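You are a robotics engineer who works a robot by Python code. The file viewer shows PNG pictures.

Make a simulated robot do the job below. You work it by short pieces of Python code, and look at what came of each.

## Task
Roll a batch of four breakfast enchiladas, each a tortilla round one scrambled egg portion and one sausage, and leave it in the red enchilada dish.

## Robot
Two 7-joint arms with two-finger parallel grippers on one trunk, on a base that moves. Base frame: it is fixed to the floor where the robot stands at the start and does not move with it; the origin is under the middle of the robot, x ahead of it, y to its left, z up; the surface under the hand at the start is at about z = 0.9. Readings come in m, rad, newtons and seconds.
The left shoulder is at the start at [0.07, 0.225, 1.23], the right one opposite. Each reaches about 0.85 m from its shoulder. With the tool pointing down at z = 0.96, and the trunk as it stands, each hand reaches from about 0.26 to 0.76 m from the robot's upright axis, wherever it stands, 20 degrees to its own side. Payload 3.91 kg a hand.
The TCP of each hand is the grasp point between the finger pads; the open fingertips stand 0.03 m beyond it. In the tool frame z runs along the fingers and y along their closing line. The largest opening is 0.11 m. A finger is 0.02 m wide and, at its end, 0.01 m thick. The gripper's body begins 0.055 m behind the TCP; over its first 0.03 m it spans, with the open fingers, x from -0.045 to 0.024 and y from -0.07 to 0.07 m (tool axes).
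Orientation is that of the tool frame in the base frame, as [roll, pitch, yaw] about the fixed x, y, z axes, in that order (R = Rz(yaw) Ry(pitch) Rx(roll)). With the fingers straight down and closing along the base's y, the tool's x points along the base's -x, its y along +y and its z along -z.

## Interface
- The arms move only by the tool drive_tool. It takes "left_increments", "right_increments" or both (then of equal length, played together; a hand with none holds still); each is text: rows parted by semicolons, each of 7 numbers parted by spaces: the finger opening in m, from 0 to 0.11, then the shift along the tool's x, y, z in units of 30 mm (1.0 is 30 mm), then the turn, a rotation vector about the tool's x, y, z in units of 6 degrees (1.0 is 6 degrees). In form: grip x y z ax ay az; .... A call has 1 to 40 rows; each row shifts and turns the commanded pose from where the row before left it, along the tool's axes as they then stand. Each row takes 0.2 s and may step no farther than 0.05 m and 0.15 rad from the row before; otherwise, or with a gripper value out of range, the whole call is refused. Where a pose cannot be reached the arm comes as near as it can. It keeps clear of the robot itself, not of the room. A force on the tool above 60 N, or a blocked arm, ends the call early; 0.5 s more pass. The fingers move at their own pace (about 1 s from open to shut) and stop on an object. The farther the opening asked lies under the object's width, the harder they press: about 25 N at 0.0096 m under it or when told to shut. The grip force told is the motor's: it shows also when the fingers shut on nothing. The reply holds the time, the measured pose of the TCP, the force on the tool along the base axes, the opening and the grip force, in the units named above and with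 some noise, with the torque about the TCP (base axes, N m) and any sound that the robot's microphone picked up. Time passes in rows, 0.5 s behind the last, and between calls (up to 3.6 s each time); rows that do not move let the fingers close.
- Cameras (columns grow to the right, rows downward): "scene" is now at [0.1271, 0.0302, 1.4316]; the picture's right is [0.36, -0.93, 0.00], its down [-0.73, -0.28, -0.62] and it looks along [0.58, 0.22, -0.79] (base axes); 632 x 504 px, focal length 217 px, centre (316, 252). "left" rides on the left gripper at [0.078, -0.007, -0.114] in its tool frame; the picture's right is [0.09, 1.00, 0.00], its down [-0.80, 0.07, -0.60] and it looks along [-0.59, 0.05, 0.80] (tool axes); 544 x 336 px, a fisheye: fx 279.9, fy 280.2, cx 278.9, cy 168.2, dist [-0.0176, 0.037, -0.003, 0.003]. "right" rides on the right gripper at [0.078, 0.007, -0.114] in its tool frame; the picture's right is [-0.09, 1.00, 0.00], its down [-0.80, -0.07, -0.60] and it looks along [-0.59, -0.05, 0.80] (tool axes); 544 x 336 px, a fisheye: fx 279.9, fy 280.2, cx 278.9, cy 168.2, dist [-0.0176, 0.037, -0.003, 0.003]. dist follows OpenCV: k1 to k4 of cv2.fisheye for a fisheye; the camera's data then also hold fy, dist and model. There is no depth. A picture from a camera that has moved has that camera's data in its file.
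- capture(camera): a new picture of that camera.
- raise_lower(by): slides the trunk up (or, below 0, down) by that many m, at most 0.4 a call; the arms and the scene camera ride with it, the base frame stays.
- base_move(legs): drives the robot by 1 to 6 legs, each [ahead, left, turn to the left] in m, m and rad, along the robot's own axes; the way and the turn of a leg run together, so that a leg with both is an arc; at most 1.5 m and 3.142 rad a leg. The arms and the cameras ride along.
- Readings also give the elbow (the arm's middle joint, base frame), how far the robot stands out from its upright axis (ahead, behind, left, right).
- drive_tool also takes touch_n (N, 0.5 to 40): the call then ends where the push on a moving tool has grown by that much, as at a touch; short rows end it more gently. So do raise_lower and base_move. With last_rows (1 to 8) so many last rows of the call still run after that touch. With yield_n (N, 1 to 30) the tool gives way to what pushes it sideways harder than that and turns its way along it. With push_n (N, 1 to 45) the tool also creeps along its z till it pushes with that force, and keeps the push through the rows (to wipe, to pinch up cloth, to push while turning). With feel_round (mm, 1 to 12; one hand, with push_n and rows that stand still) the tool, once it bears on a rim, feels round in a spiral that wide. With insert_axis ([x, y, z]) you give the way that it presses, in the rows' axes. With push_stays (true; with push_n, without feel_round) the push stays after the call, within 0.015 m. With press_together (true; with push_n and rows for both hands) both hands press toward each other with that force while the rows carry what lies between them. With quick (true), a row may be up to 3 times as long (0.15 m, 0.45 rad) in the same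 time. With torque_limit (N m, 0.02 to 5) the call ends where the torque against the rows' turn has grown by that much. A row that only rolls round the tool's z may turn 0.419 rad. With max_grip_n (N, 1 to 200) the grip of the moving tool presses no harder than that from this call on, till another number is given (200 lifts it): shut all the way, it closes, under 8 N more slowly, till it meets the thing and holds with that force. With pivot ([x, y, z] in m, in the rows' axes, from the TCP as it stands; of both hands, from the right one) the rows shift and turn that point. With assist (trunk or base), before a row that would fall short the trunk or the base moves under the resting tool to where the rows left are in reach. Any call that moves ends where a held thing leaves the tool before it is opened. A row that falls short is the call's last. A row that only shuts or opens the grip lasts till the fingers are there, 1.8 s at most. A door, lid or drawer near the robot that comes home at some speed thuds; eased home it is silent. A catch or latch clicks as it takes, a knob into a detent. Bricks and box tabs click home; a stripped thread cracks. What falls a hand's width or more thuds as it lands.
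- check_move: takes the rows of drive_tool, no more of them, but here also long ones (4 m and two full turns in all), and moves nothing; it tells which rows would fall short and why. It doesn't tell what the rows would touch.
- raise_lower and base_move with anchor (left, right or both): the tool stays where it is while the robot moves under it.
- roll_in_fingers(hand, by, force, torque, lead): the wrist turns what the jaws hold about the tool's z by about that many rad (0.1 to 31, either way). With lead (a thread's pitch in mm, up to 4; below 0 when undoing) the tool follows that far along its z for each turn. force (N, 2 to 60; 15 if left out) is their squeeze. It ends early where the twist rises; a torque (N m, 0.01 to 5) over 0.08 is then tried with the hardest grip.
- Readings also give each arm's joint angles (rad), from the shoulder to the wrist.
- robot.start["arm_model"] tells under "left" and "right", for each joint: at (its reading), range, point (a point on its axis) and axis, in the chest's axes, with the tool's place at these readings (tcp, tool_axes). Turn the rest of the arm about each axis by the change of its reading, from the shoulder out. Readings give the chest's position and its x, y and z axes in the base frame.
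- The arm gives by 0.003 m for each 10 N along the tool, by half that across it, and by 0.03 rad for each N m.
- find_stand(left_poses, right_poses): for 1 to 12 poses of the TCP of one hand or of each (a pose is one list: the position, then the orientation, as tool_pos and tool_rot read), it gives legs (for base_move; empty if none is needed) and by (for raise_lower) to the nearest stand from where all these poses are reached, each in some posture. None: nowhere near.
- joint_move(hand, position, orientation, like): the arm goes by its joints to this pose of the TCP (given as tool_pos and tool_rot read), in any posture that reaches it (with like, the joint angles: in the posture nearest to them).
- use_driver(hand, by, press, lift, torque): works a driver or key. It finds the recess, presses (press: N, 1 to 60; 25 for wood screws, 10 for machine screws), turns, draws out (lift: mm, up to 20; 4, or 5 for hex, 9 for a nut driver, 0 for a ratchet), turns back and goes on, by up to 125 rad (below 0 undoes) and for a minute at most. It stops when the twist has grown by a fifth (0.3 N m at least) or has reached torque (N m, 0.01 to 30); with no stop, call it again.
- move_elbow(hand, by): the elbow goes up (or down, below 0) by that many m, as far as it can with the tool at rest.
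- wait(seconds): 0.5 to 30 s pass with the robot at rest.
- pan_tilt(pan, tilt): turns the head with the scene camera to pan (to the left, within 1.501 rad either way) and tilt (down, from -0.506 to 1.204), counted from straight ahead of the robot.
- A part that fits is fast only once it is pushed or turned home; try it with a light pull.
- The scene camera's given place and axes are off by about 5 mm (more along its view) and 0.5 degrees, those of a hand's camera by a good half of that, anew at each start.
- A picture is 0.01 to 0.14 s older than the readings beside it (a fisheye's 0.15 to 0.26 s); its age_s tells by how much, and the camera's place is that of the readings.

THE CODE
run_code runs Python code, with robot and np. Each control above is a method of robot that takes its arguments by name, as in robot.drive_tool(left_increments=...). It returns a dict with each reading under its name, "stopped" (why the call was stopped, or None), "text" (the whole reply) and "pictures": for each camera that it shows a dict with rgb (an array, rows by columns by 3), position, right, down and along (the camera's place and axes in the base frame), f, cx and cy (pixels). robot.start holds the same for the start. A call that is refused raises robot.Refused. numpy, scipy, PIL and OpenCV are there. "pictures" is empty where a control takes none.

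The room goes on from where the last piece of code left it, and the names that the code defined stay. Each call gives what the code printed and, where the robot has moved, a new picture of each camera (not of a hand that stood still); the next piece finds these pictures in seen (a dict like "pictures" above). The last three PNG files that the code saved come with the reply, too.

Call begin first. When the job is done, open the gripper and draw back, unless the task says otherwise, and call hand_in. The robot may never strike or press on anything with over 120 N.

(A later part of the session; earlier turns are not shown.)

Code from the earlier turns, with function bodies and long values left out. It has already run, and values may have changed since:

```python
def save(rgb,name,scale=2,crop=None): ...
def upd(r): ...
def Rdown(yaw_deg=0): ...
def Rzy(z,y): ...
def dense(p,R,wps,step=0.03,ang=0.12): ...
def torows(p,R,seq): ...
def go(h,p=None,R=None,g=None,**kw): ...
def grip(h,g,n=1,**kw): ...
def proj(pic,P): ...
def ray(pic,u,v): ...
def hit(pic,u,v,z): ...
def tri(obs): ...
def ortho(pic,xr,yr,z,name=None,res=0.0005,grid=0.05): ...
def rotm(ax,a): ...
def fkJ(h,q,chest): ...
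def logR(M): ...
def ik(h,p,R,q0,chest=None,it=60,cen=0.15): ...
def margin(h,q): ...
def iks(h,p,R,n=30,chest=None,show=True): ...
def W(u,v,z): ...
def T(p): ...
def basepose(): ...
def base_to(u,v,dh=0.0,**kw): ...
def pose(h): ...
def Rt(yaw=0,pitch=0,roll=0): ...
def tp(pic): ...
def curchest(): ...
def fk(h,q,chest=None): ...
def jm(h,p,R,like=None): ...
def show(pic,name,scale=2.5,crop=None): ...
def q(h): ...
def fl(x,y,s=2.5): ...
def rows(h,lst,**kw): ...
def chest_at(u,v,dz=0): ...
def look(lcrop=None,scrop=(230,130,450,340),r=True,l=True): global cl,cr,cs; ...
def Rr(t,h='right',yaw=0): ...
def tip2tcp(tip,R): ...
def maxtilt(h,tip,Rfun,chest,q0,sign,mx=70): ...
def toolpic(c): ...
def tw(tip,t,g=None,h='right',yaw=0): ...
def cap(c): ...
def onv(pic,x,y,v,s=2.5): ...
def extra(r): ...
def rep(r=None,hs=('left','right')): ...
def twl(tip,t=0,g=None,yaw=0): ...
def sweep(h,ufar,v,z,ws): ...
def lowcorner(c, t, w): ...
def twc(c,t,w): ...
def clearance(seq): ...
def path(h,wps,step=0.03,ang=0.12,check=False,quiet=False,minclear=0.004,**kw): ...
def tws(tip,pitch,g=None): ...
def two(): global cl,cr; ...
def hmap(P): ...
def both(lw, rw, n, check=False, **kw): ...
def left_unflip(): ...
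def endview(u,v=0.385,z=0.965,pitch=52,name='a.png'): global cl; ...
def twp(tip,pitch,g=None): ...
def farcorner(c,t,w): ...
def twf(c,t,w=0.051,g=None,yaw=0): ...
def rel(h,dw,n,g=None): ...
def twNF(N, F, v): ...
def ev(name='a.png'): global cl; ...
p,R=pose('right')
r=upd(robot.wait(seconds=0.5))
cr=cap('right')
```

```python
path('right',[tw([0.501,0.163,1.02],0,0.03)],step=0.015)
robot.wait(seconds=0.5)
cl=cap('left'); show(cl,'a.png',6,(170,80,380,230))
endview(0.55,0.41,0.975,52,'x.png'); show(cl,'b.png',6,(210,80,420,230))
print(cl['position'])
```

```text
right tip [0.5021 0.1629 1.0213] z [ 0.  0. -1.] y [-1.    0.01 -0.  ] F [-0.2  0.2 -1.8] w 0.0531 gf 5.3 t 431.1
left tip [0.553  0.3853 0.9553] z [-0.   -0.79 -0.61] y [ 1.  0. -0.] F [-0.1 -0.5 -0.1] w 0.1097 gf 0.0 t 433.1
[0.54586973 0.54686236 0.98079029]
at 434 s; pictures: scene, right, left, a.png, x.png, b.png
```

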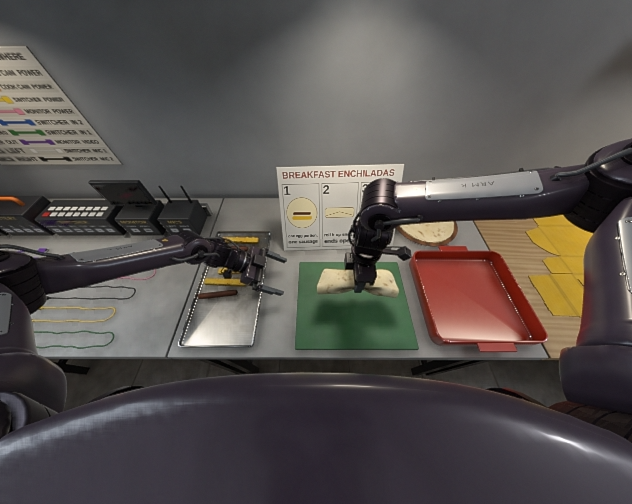

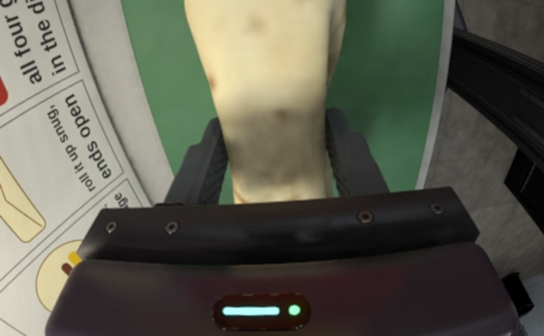

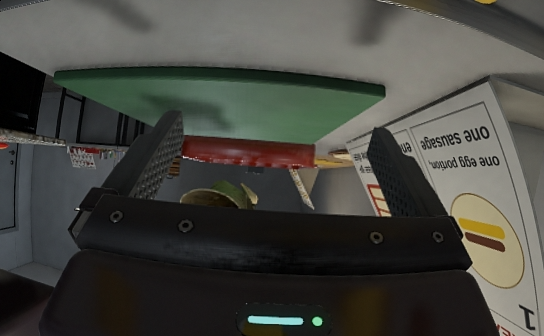

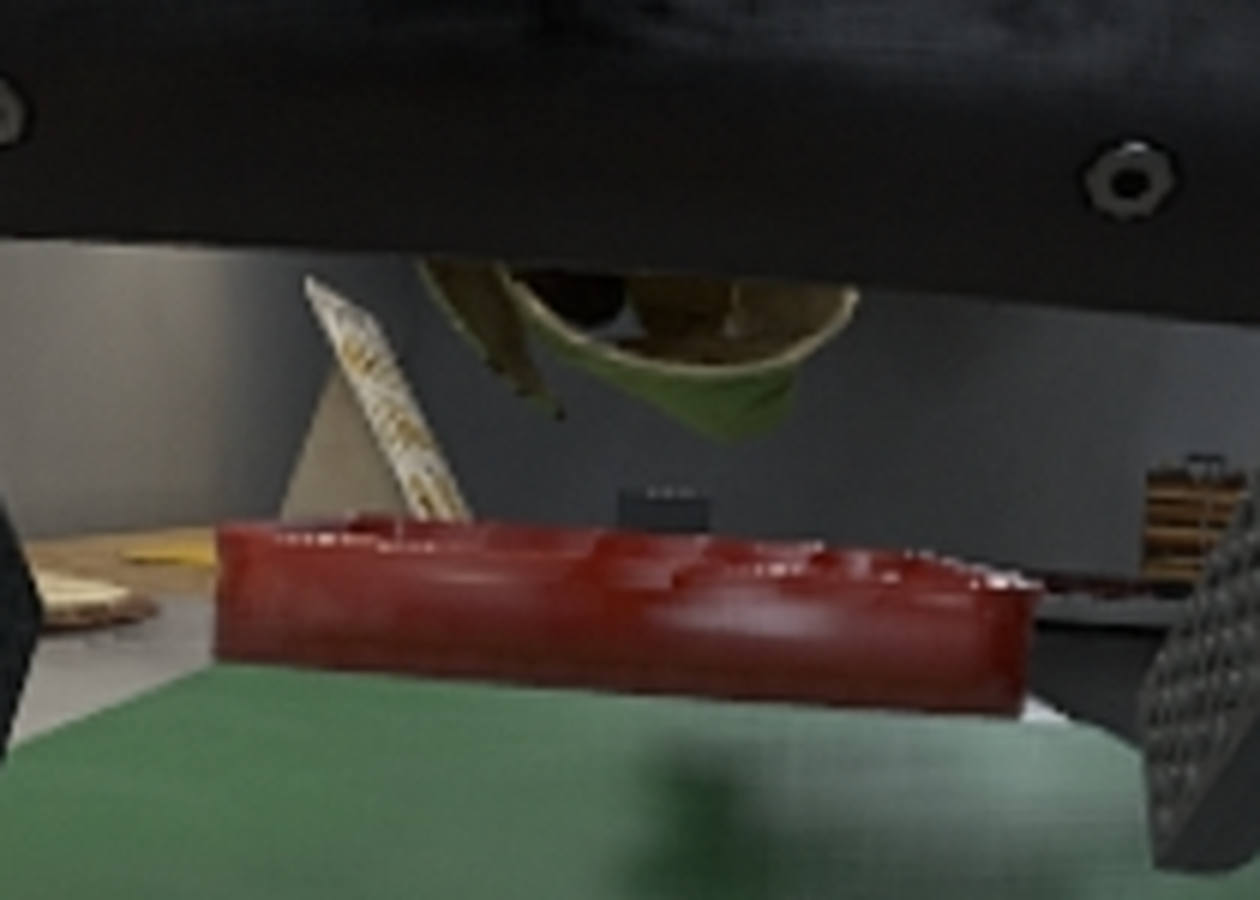

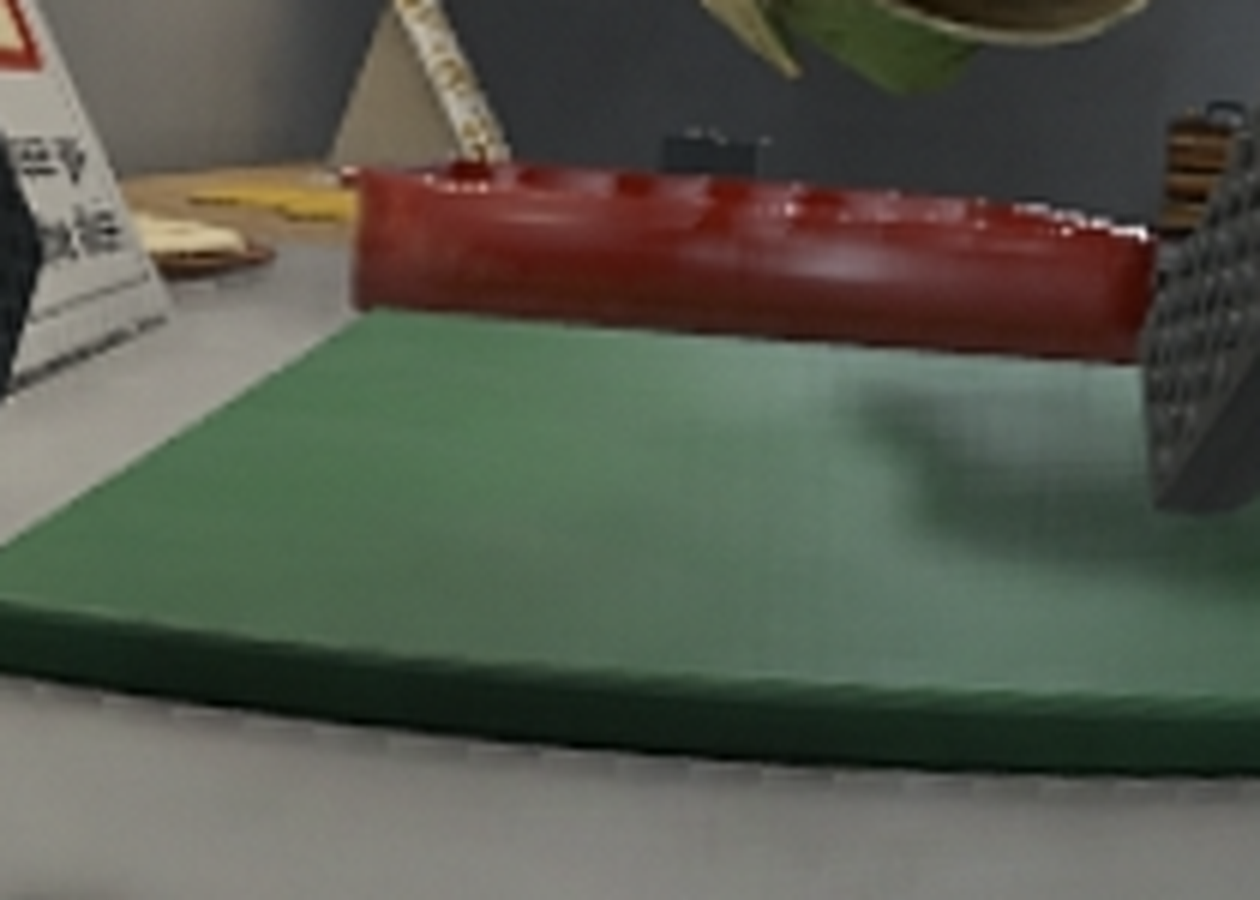

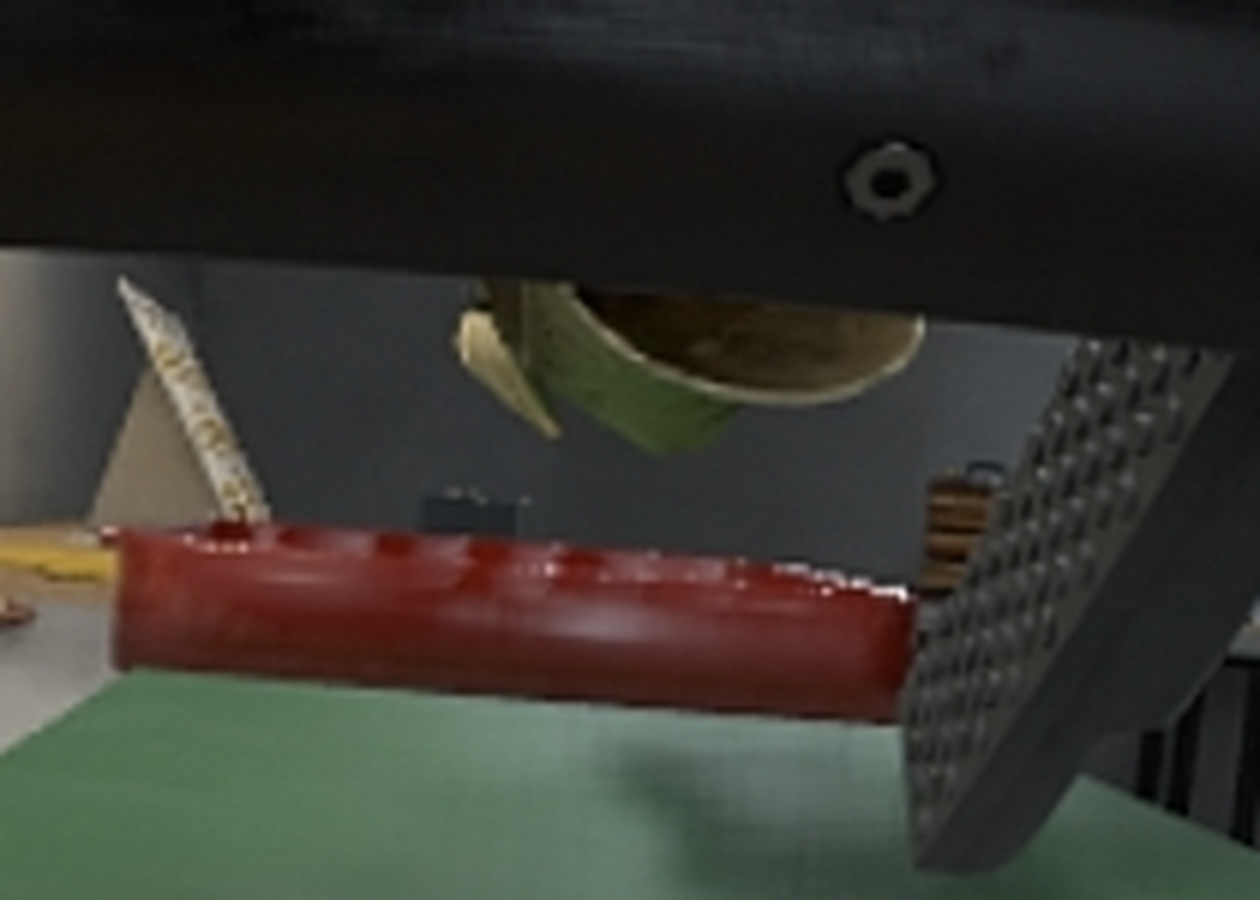

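```python
def cv(pic,x,y,v,crop=(170,140),s=6):
    d=ray(pic,543.5-(crop[0]+x/s),335.5-(crop[1]+y/s)); return (pic['position']+d*(v-pic['position'][1])/d[1]).round(4)
print('tail tip',cv(cl,557,437,0.163,(210,80)),'root',cv(cl,470,315,0.175,(210,80)),'sag',cv(cl,660,452,0.163,(210,80)))
print('mat far edge', [ (lambda d: (cl['position']+d*(0.911-cl['position'][2])/d[2]).round(4))(ray(cl,543.5-(210+x/6),335.5-(80+y/6))) for x,y in ((135,672),(0,755))])
path('right',[tw([0.635,0.163,0.97],0,0.03),tw([0.635,0.163,0.928],0,0.03)],check=True)
cs=cap('scene'); ortho(cs,(0.30,0.75),(-0.45,0.45),0.911,'a.png',res=0.0007,grid=0.05)
```

```text
tail tip [0.5151 0.163  0.994 ] root [0.5372 0.175  1.0192] sag [0.491  0.163  0.9924]
mat far edge [array([ 0.6362, -0.0095,  0.911 ]), array([0.6381, 0.1687, 0.911 ])]
every row is in reach
at 434 s; pictures: scene, a.png
```

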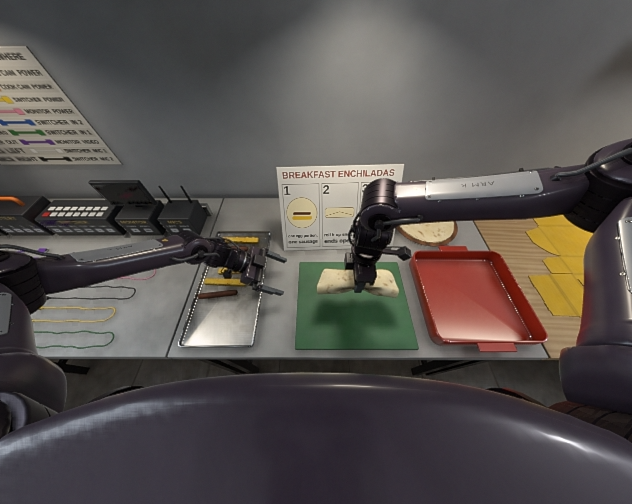

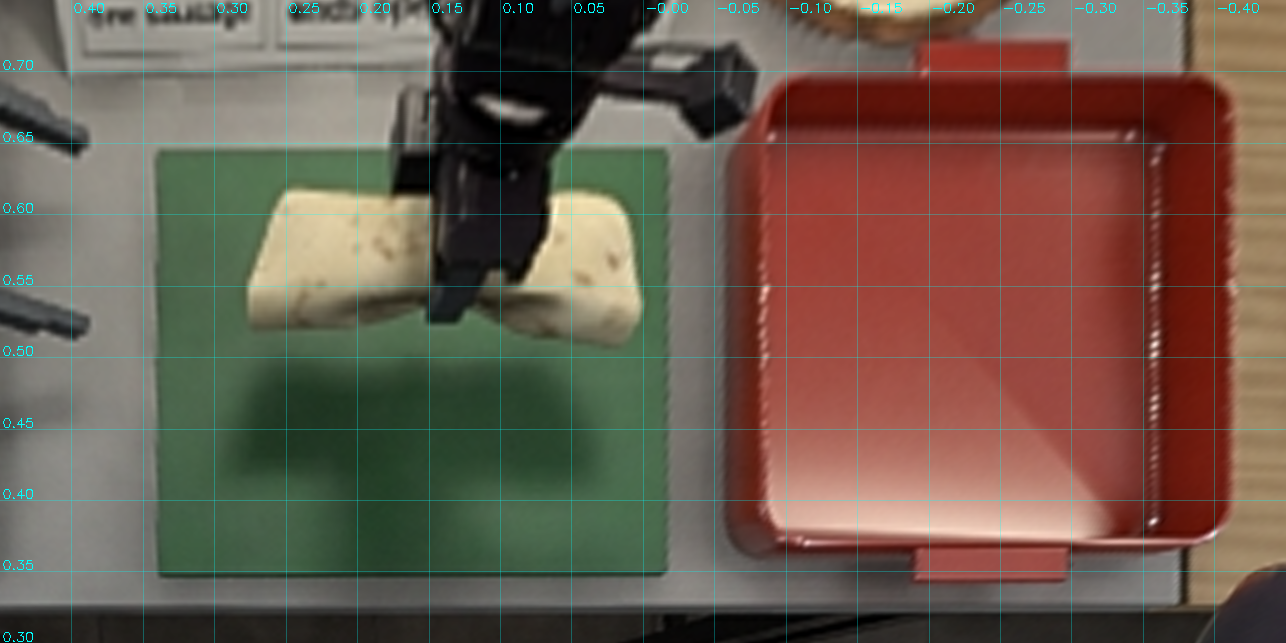

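```python
path('right',[tw([0.634,0.163,0.975],0,0.03),tw([0.634,0.163,0.931],0,0.03)],step=0.015)
robot.wait(seconds=0.5)
cl=cap('left'); show(cl,'a.png',6,(140,140,350,290))
path('right',[tw([0.60,0.163,0.930],0,0.03),tw([0.575,0.163,0.928],0,0.03)],step=0.007)
robot.wait(seconds=0.5)
ev('b.png')
```

```text
right tip [0.6321 0.1627 0.9314] z [-0. -0. -1.] y [-1. -0.  0.] F [-0.4 -0.2 -1.6] w 0.0531 gf 5.6 t 436.8
right tip [0.5757 0.1642 0.9277] z [ 0.  0. -1.] y [-1. -0. -0.] F [ 0.4  0.7 -0.8] w 0.0531 gf 5.3 t 439.6
at 440 s; pictures: scene, right, a.png, b.png
```

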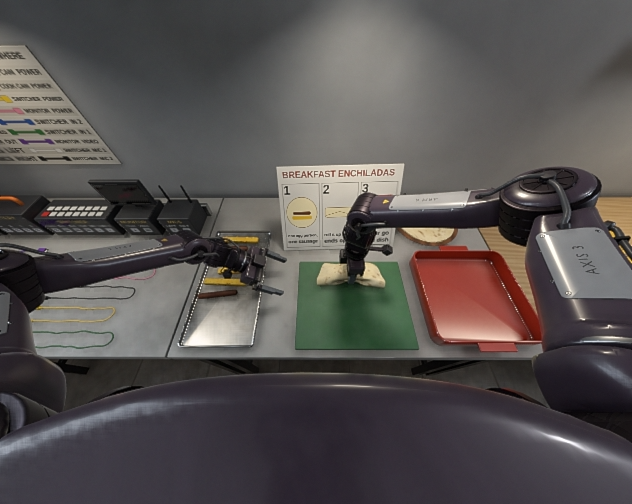

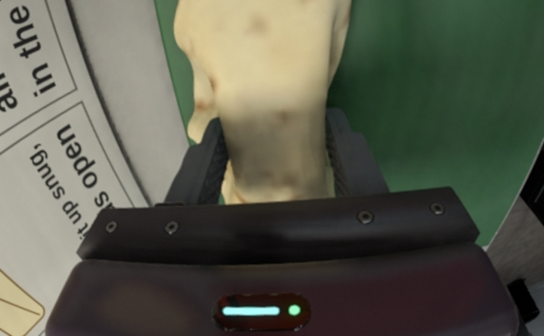

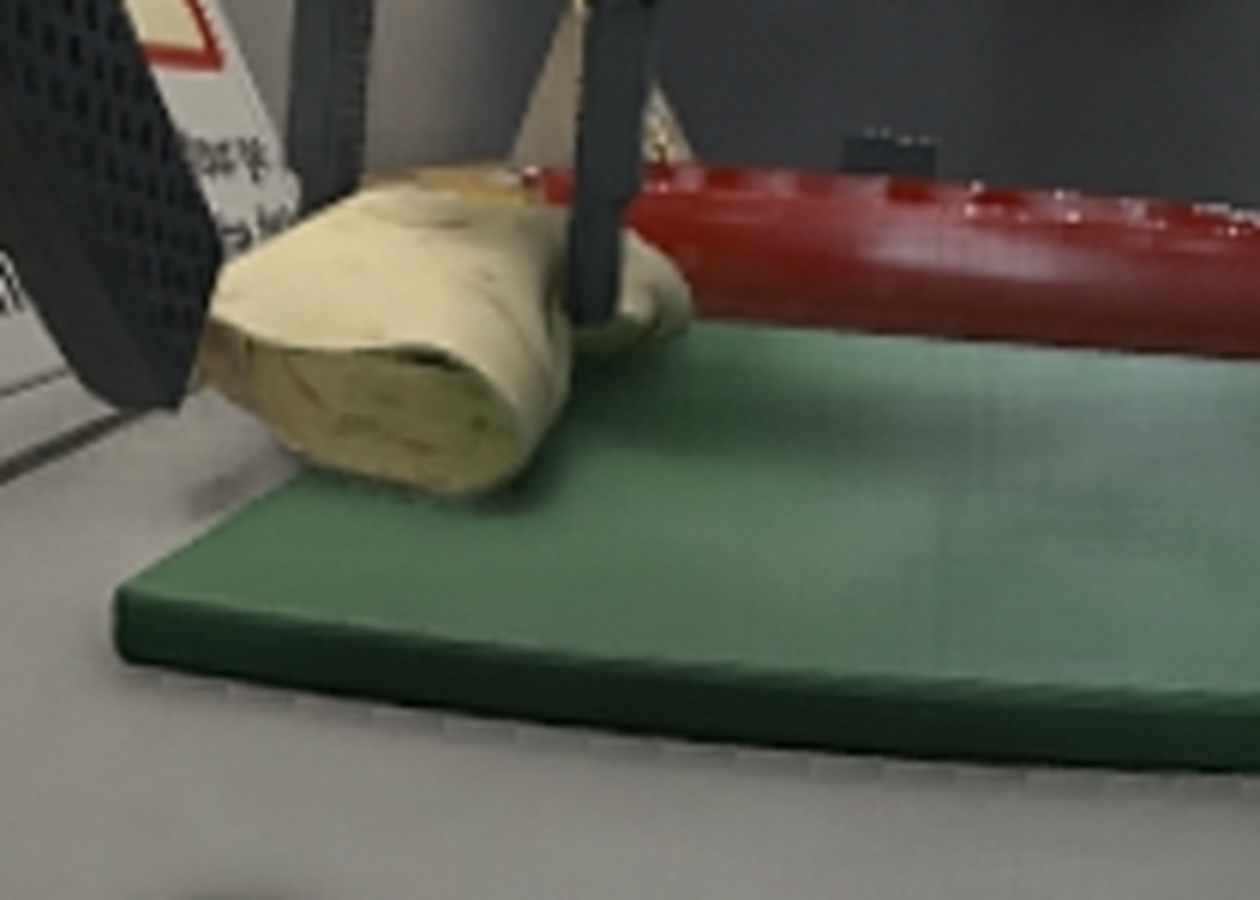

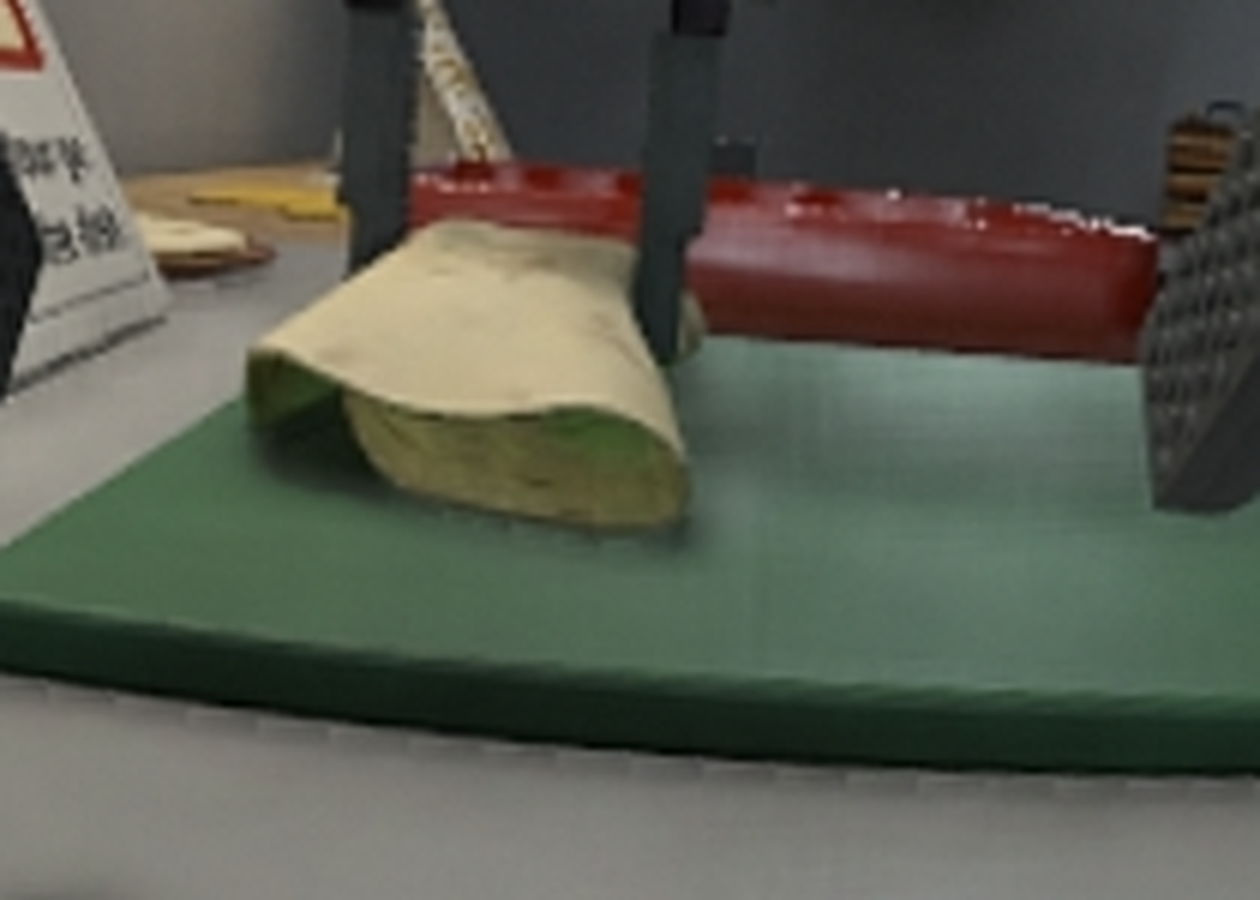

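```python
path('right',[tw([0.48,0.163,0.927],0,0.03)],step=0.012)
path('right',[tw([0.492,0.163,0.923],0,0.03),tw([0.502,0.163,0.9185],0,0.03)],step=0.005)
endview(0.51,0.385,0.965,52,'a.png')
path('right',[tw([0.502,0.163,0.9185],0,0.062),tw([0.502,0.163,0.9185],0,0.07),tw([0.502,0.163,0.93],0,0.075),tw([0.505,0.163,0.975],0,0.10)],step=0.012,max_grip_n=20)
robot.wait(seconds=0.7)
ev('b.png'); cr=cap('right'); ortho(cr,(0.42,0.60),(0.03,0.30),0.92,'c.png',res=0.0003,grid=0.01)
```

```text
right tip [0.4796 0.1642 0.9263] z [-0.  0. -1.] y [-1. -0.  0.] F [ 0.2  0.1 -1.1] w 0.0531 gf 4.7 t 442.1
right tip [0.5023 0.1614 0.9197] z [ 0.  0. -1.] y [-1. -0. -0.] F [-0.2 -0.4 -1.4] w 0.0531 gf 5.3 t 443.7
left tip [0.509  0.3618 0.9457] z [-0.   -0.79 -0.62] y [ 1.  0. -0.] F [-0.5  0.3  0.4] w 0.1097 gf 0.1 t 444.6
right tip [0.5047 0.1626 0.9739] z [-0. -0. -1.] y [-1. -0.  0.] F [-0.6  0.1  0.2] w 0.0999 gf 0.1 t 447.1
at 448 s; pictures: scene, right, left, a.png, b.png, c.png
```

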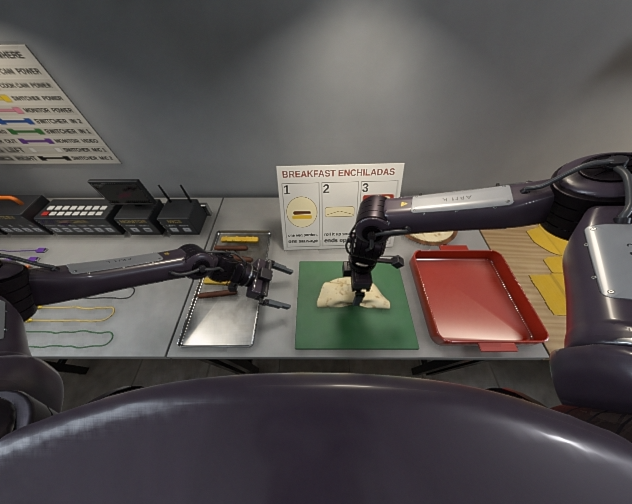

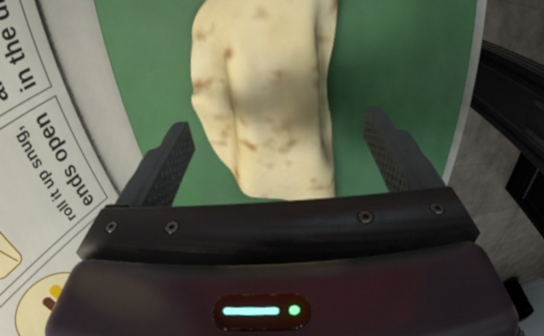

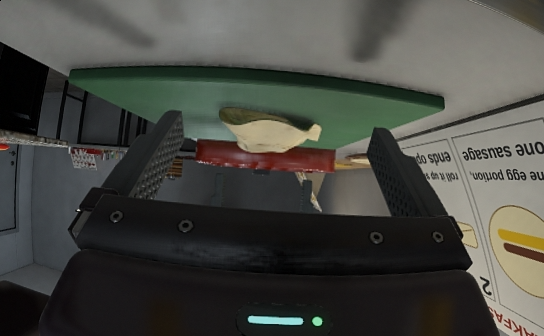

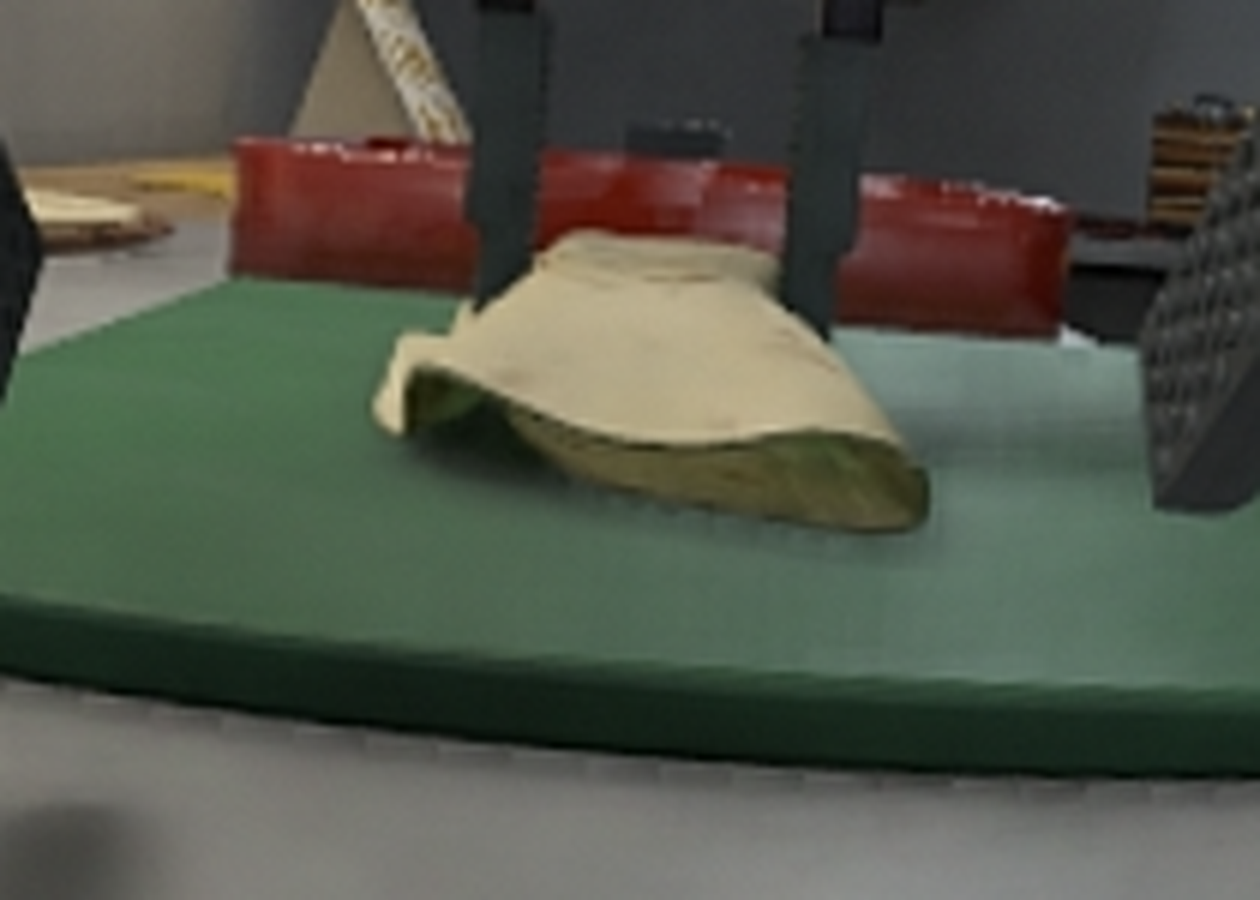

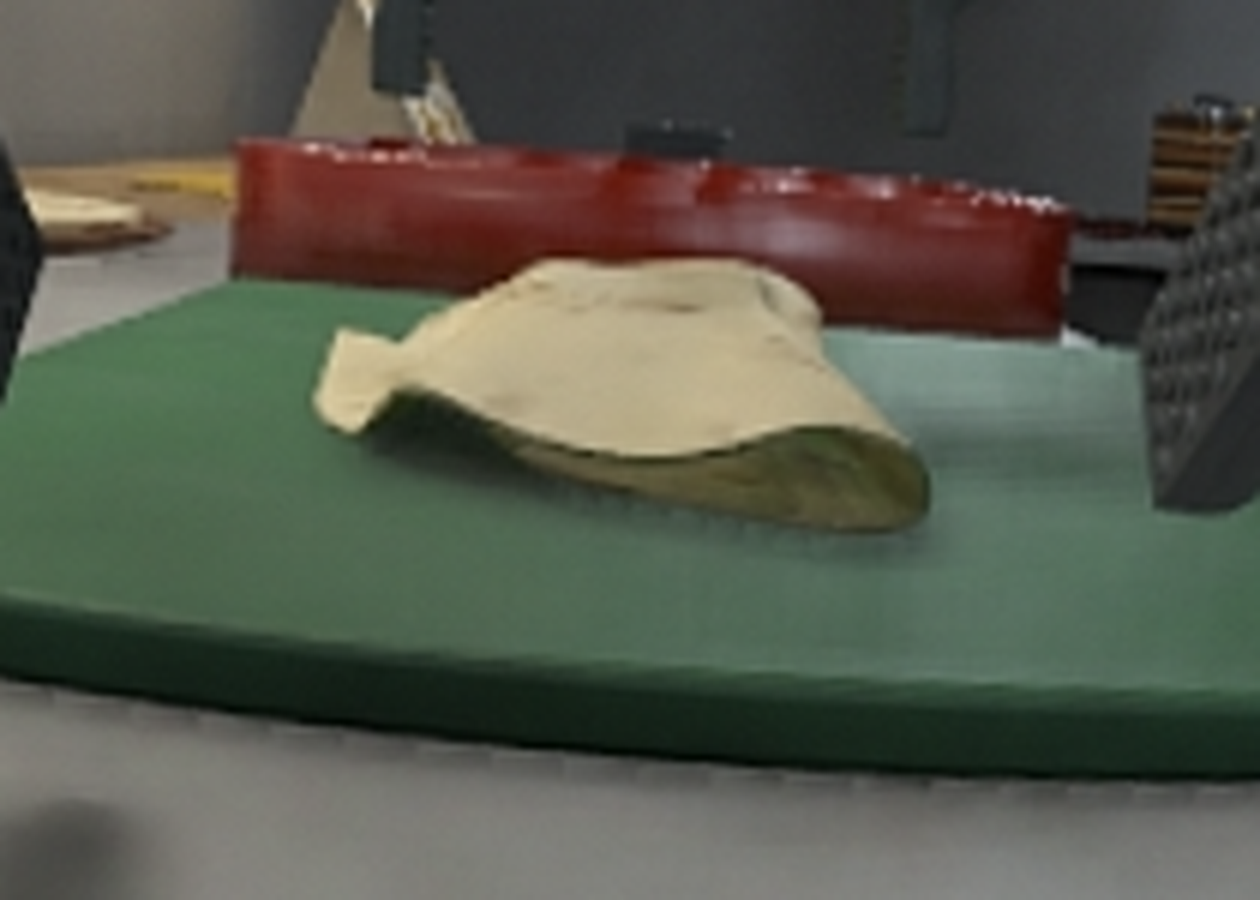

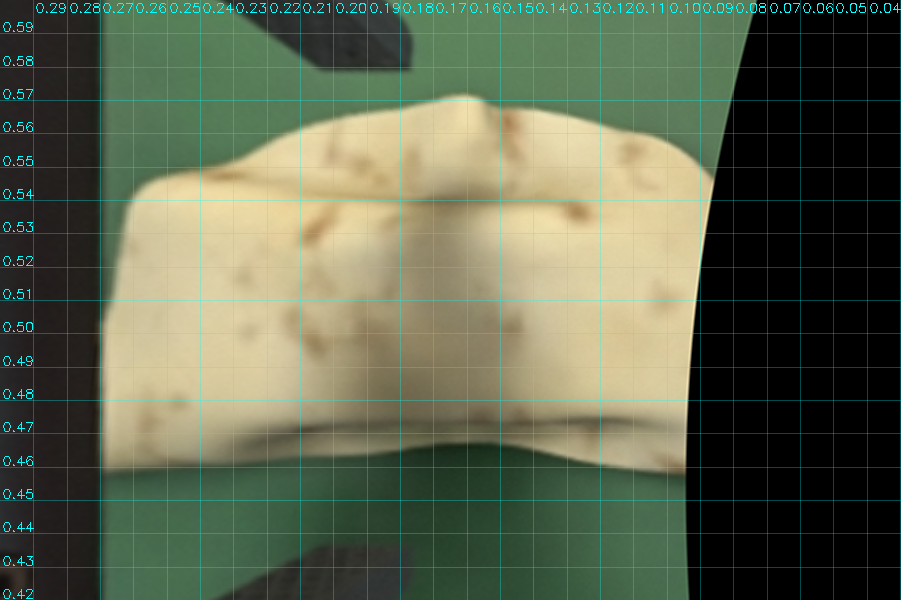

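```python
path('right',[tw([0.557,0.163,0.96],0,0.0),tw([0.557,0.163,0.96],0,0.0),tw([0.557,0.163,0.945],0,0.0)],step=0.015,max_grip_n=20)
path('right',[tw([0.557,0.163,0.919],0,0.0)],step=0.006)
rows('right',rel('right',[0,0,-0.009],9),touch_n=1.5)
ev('a.png')
rows('right',rel('right',[0.022,0,0],8),push_n=2.0)
robot.wait(seconds=0.5)
ev('b.png'); cr=cap('right'); ortho(cr,(0.42,0.62),(0.03,0.30),0.92,'c.png',res=0.0003,grid=0.01)
```

```text
right tip [0.557  0.164  0.9437] z [ 0.  0. -1.] y [-1.    0.01 -0.  ] F [ 0.   0.7 -1.1] w 0.0445 gf 0.1 t 449.6
right tip [0.5574 0.1619 0.9205] z [ 0. -0. -1.] y [-1.    0.01 -0.  ] F [0.6 0.3 0. ] w 0.0 gf 11.7 t 451.1
right tip [0.5564 0.1621 0.9143] z [ 0. -0. -1.] y [-1.  0. -0.] F [-0.3  0.1 -0.6] w 0.0 gf 12.0 t 453.4
   >> stopped in row 9 (right hand): the force on the tool changed by as much as was asked; the commanded pose now lies on the row's line, as far along as the tool got
right tip [0.5795 0.1629 0.9147] z [ 0. -0. -1.] y [-1.  0. -0.] F [-0.9 -0.4  2. ] w 0.0 gf 11.2 t 455.5
at 456 s; pictures: scene, right, a.png, b.png, c.png
```

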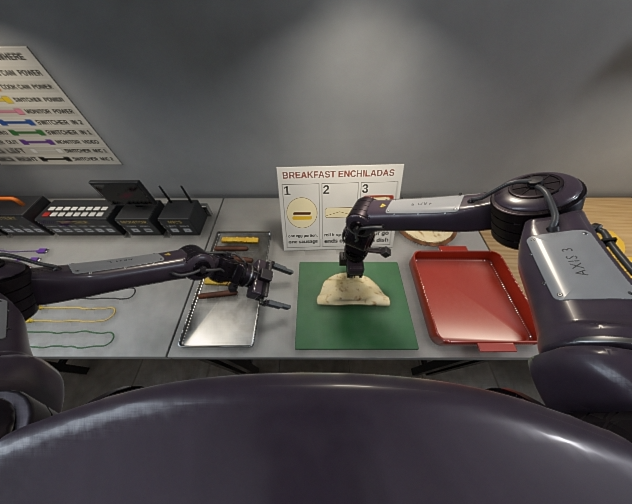

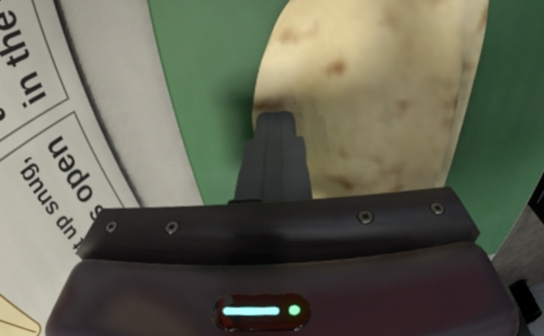

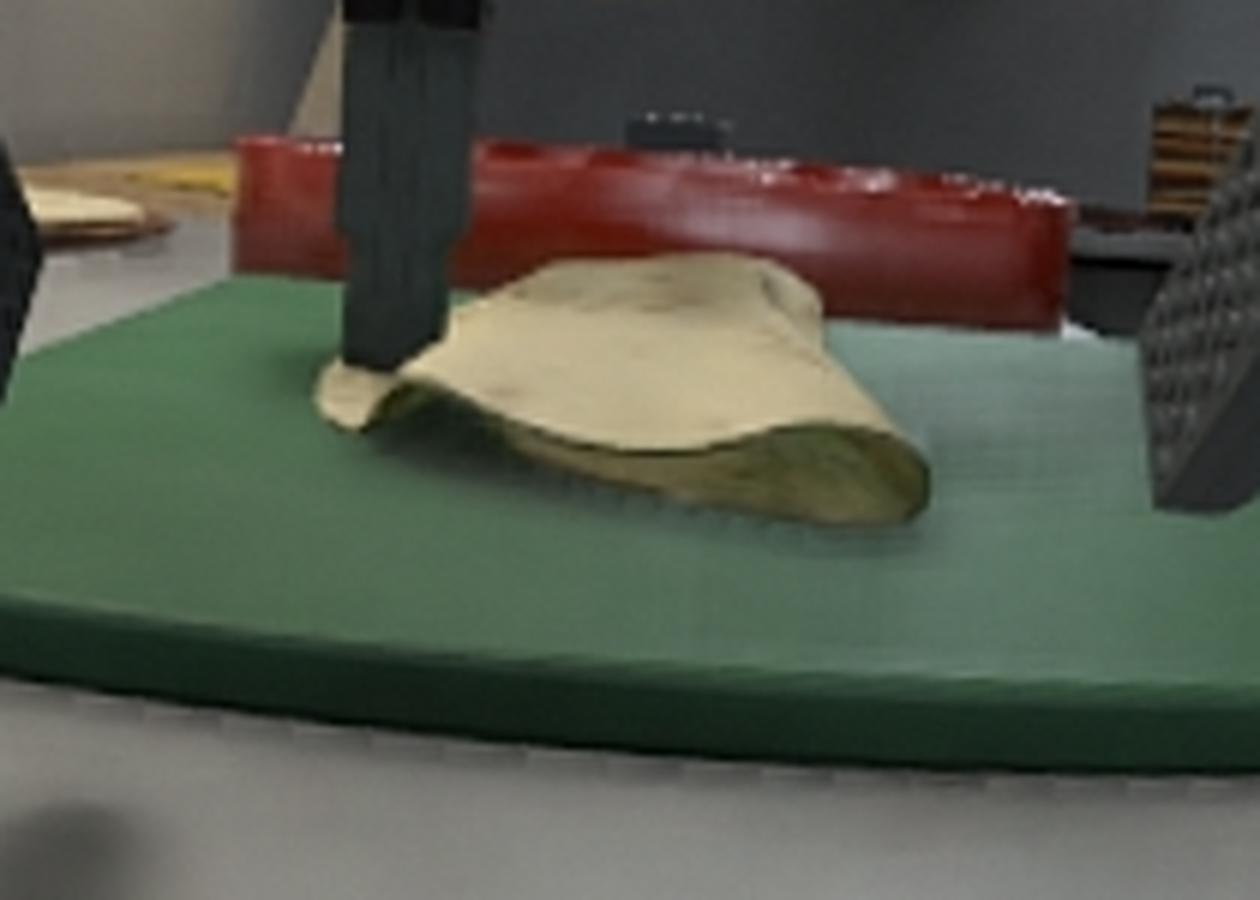

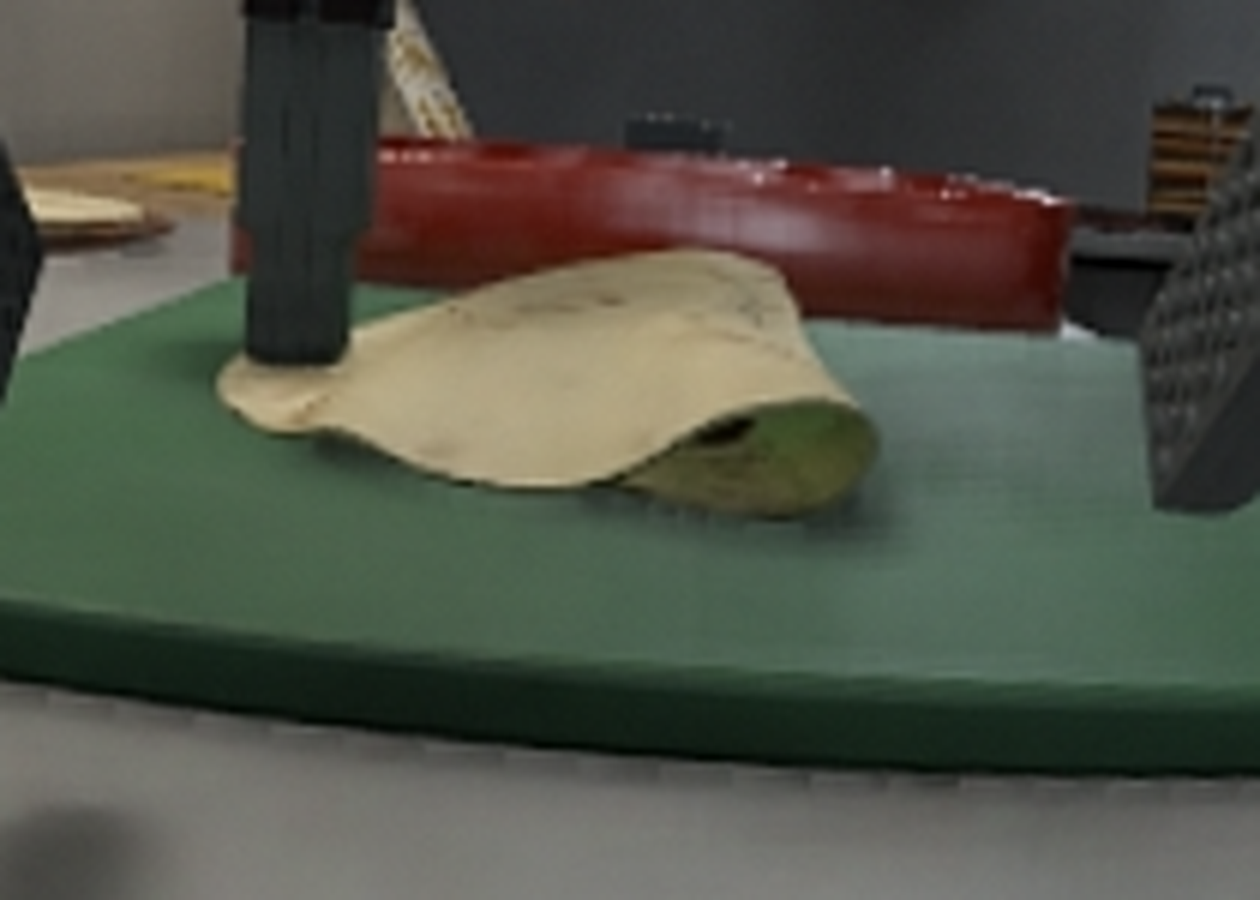

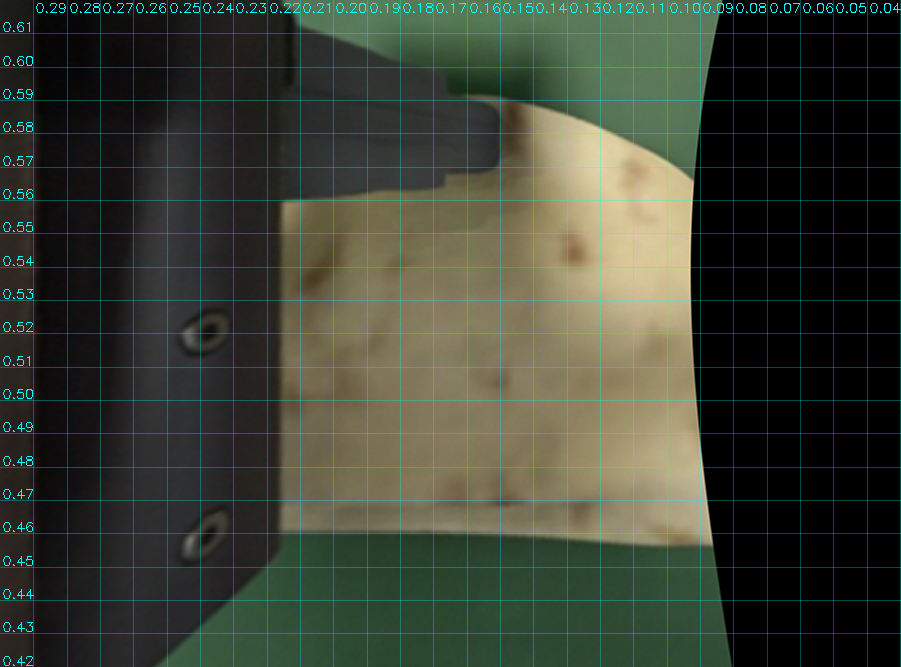

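```python
rows('right',rel('right',[0.020,0,0],7),push_n=2.5)
robot.wait(seconds=0.5)
ev('a.png')
rows('right',rel('right',[0.020,0,0],7),push_n=2.5)
robot.wait(seconds=0.5)
ev('b.png'); cr=cap('right'); ortho(cr,(0.44,0.64),(0.03,0.30),0.925,'c.png',res=0.0003,grid=0.01)
```

```text
right tip [0.5986 0.1637 0.914 ] z [ 0. -0. -1.] y [-1.  0. -0.] F [-1.1  0.5  2. ] w 0.0 gf 11.5 t 457.7
right tip [0.6197 0.1621 0.9128] z [ 0. -0. -1.] y [-1.  0. -0.] F [-1.6 -0.2  3. ] w 0.0 gf 10.7 t 459.9
at 461 s; pictures: scene, right, a.png, b.png, c.png
```

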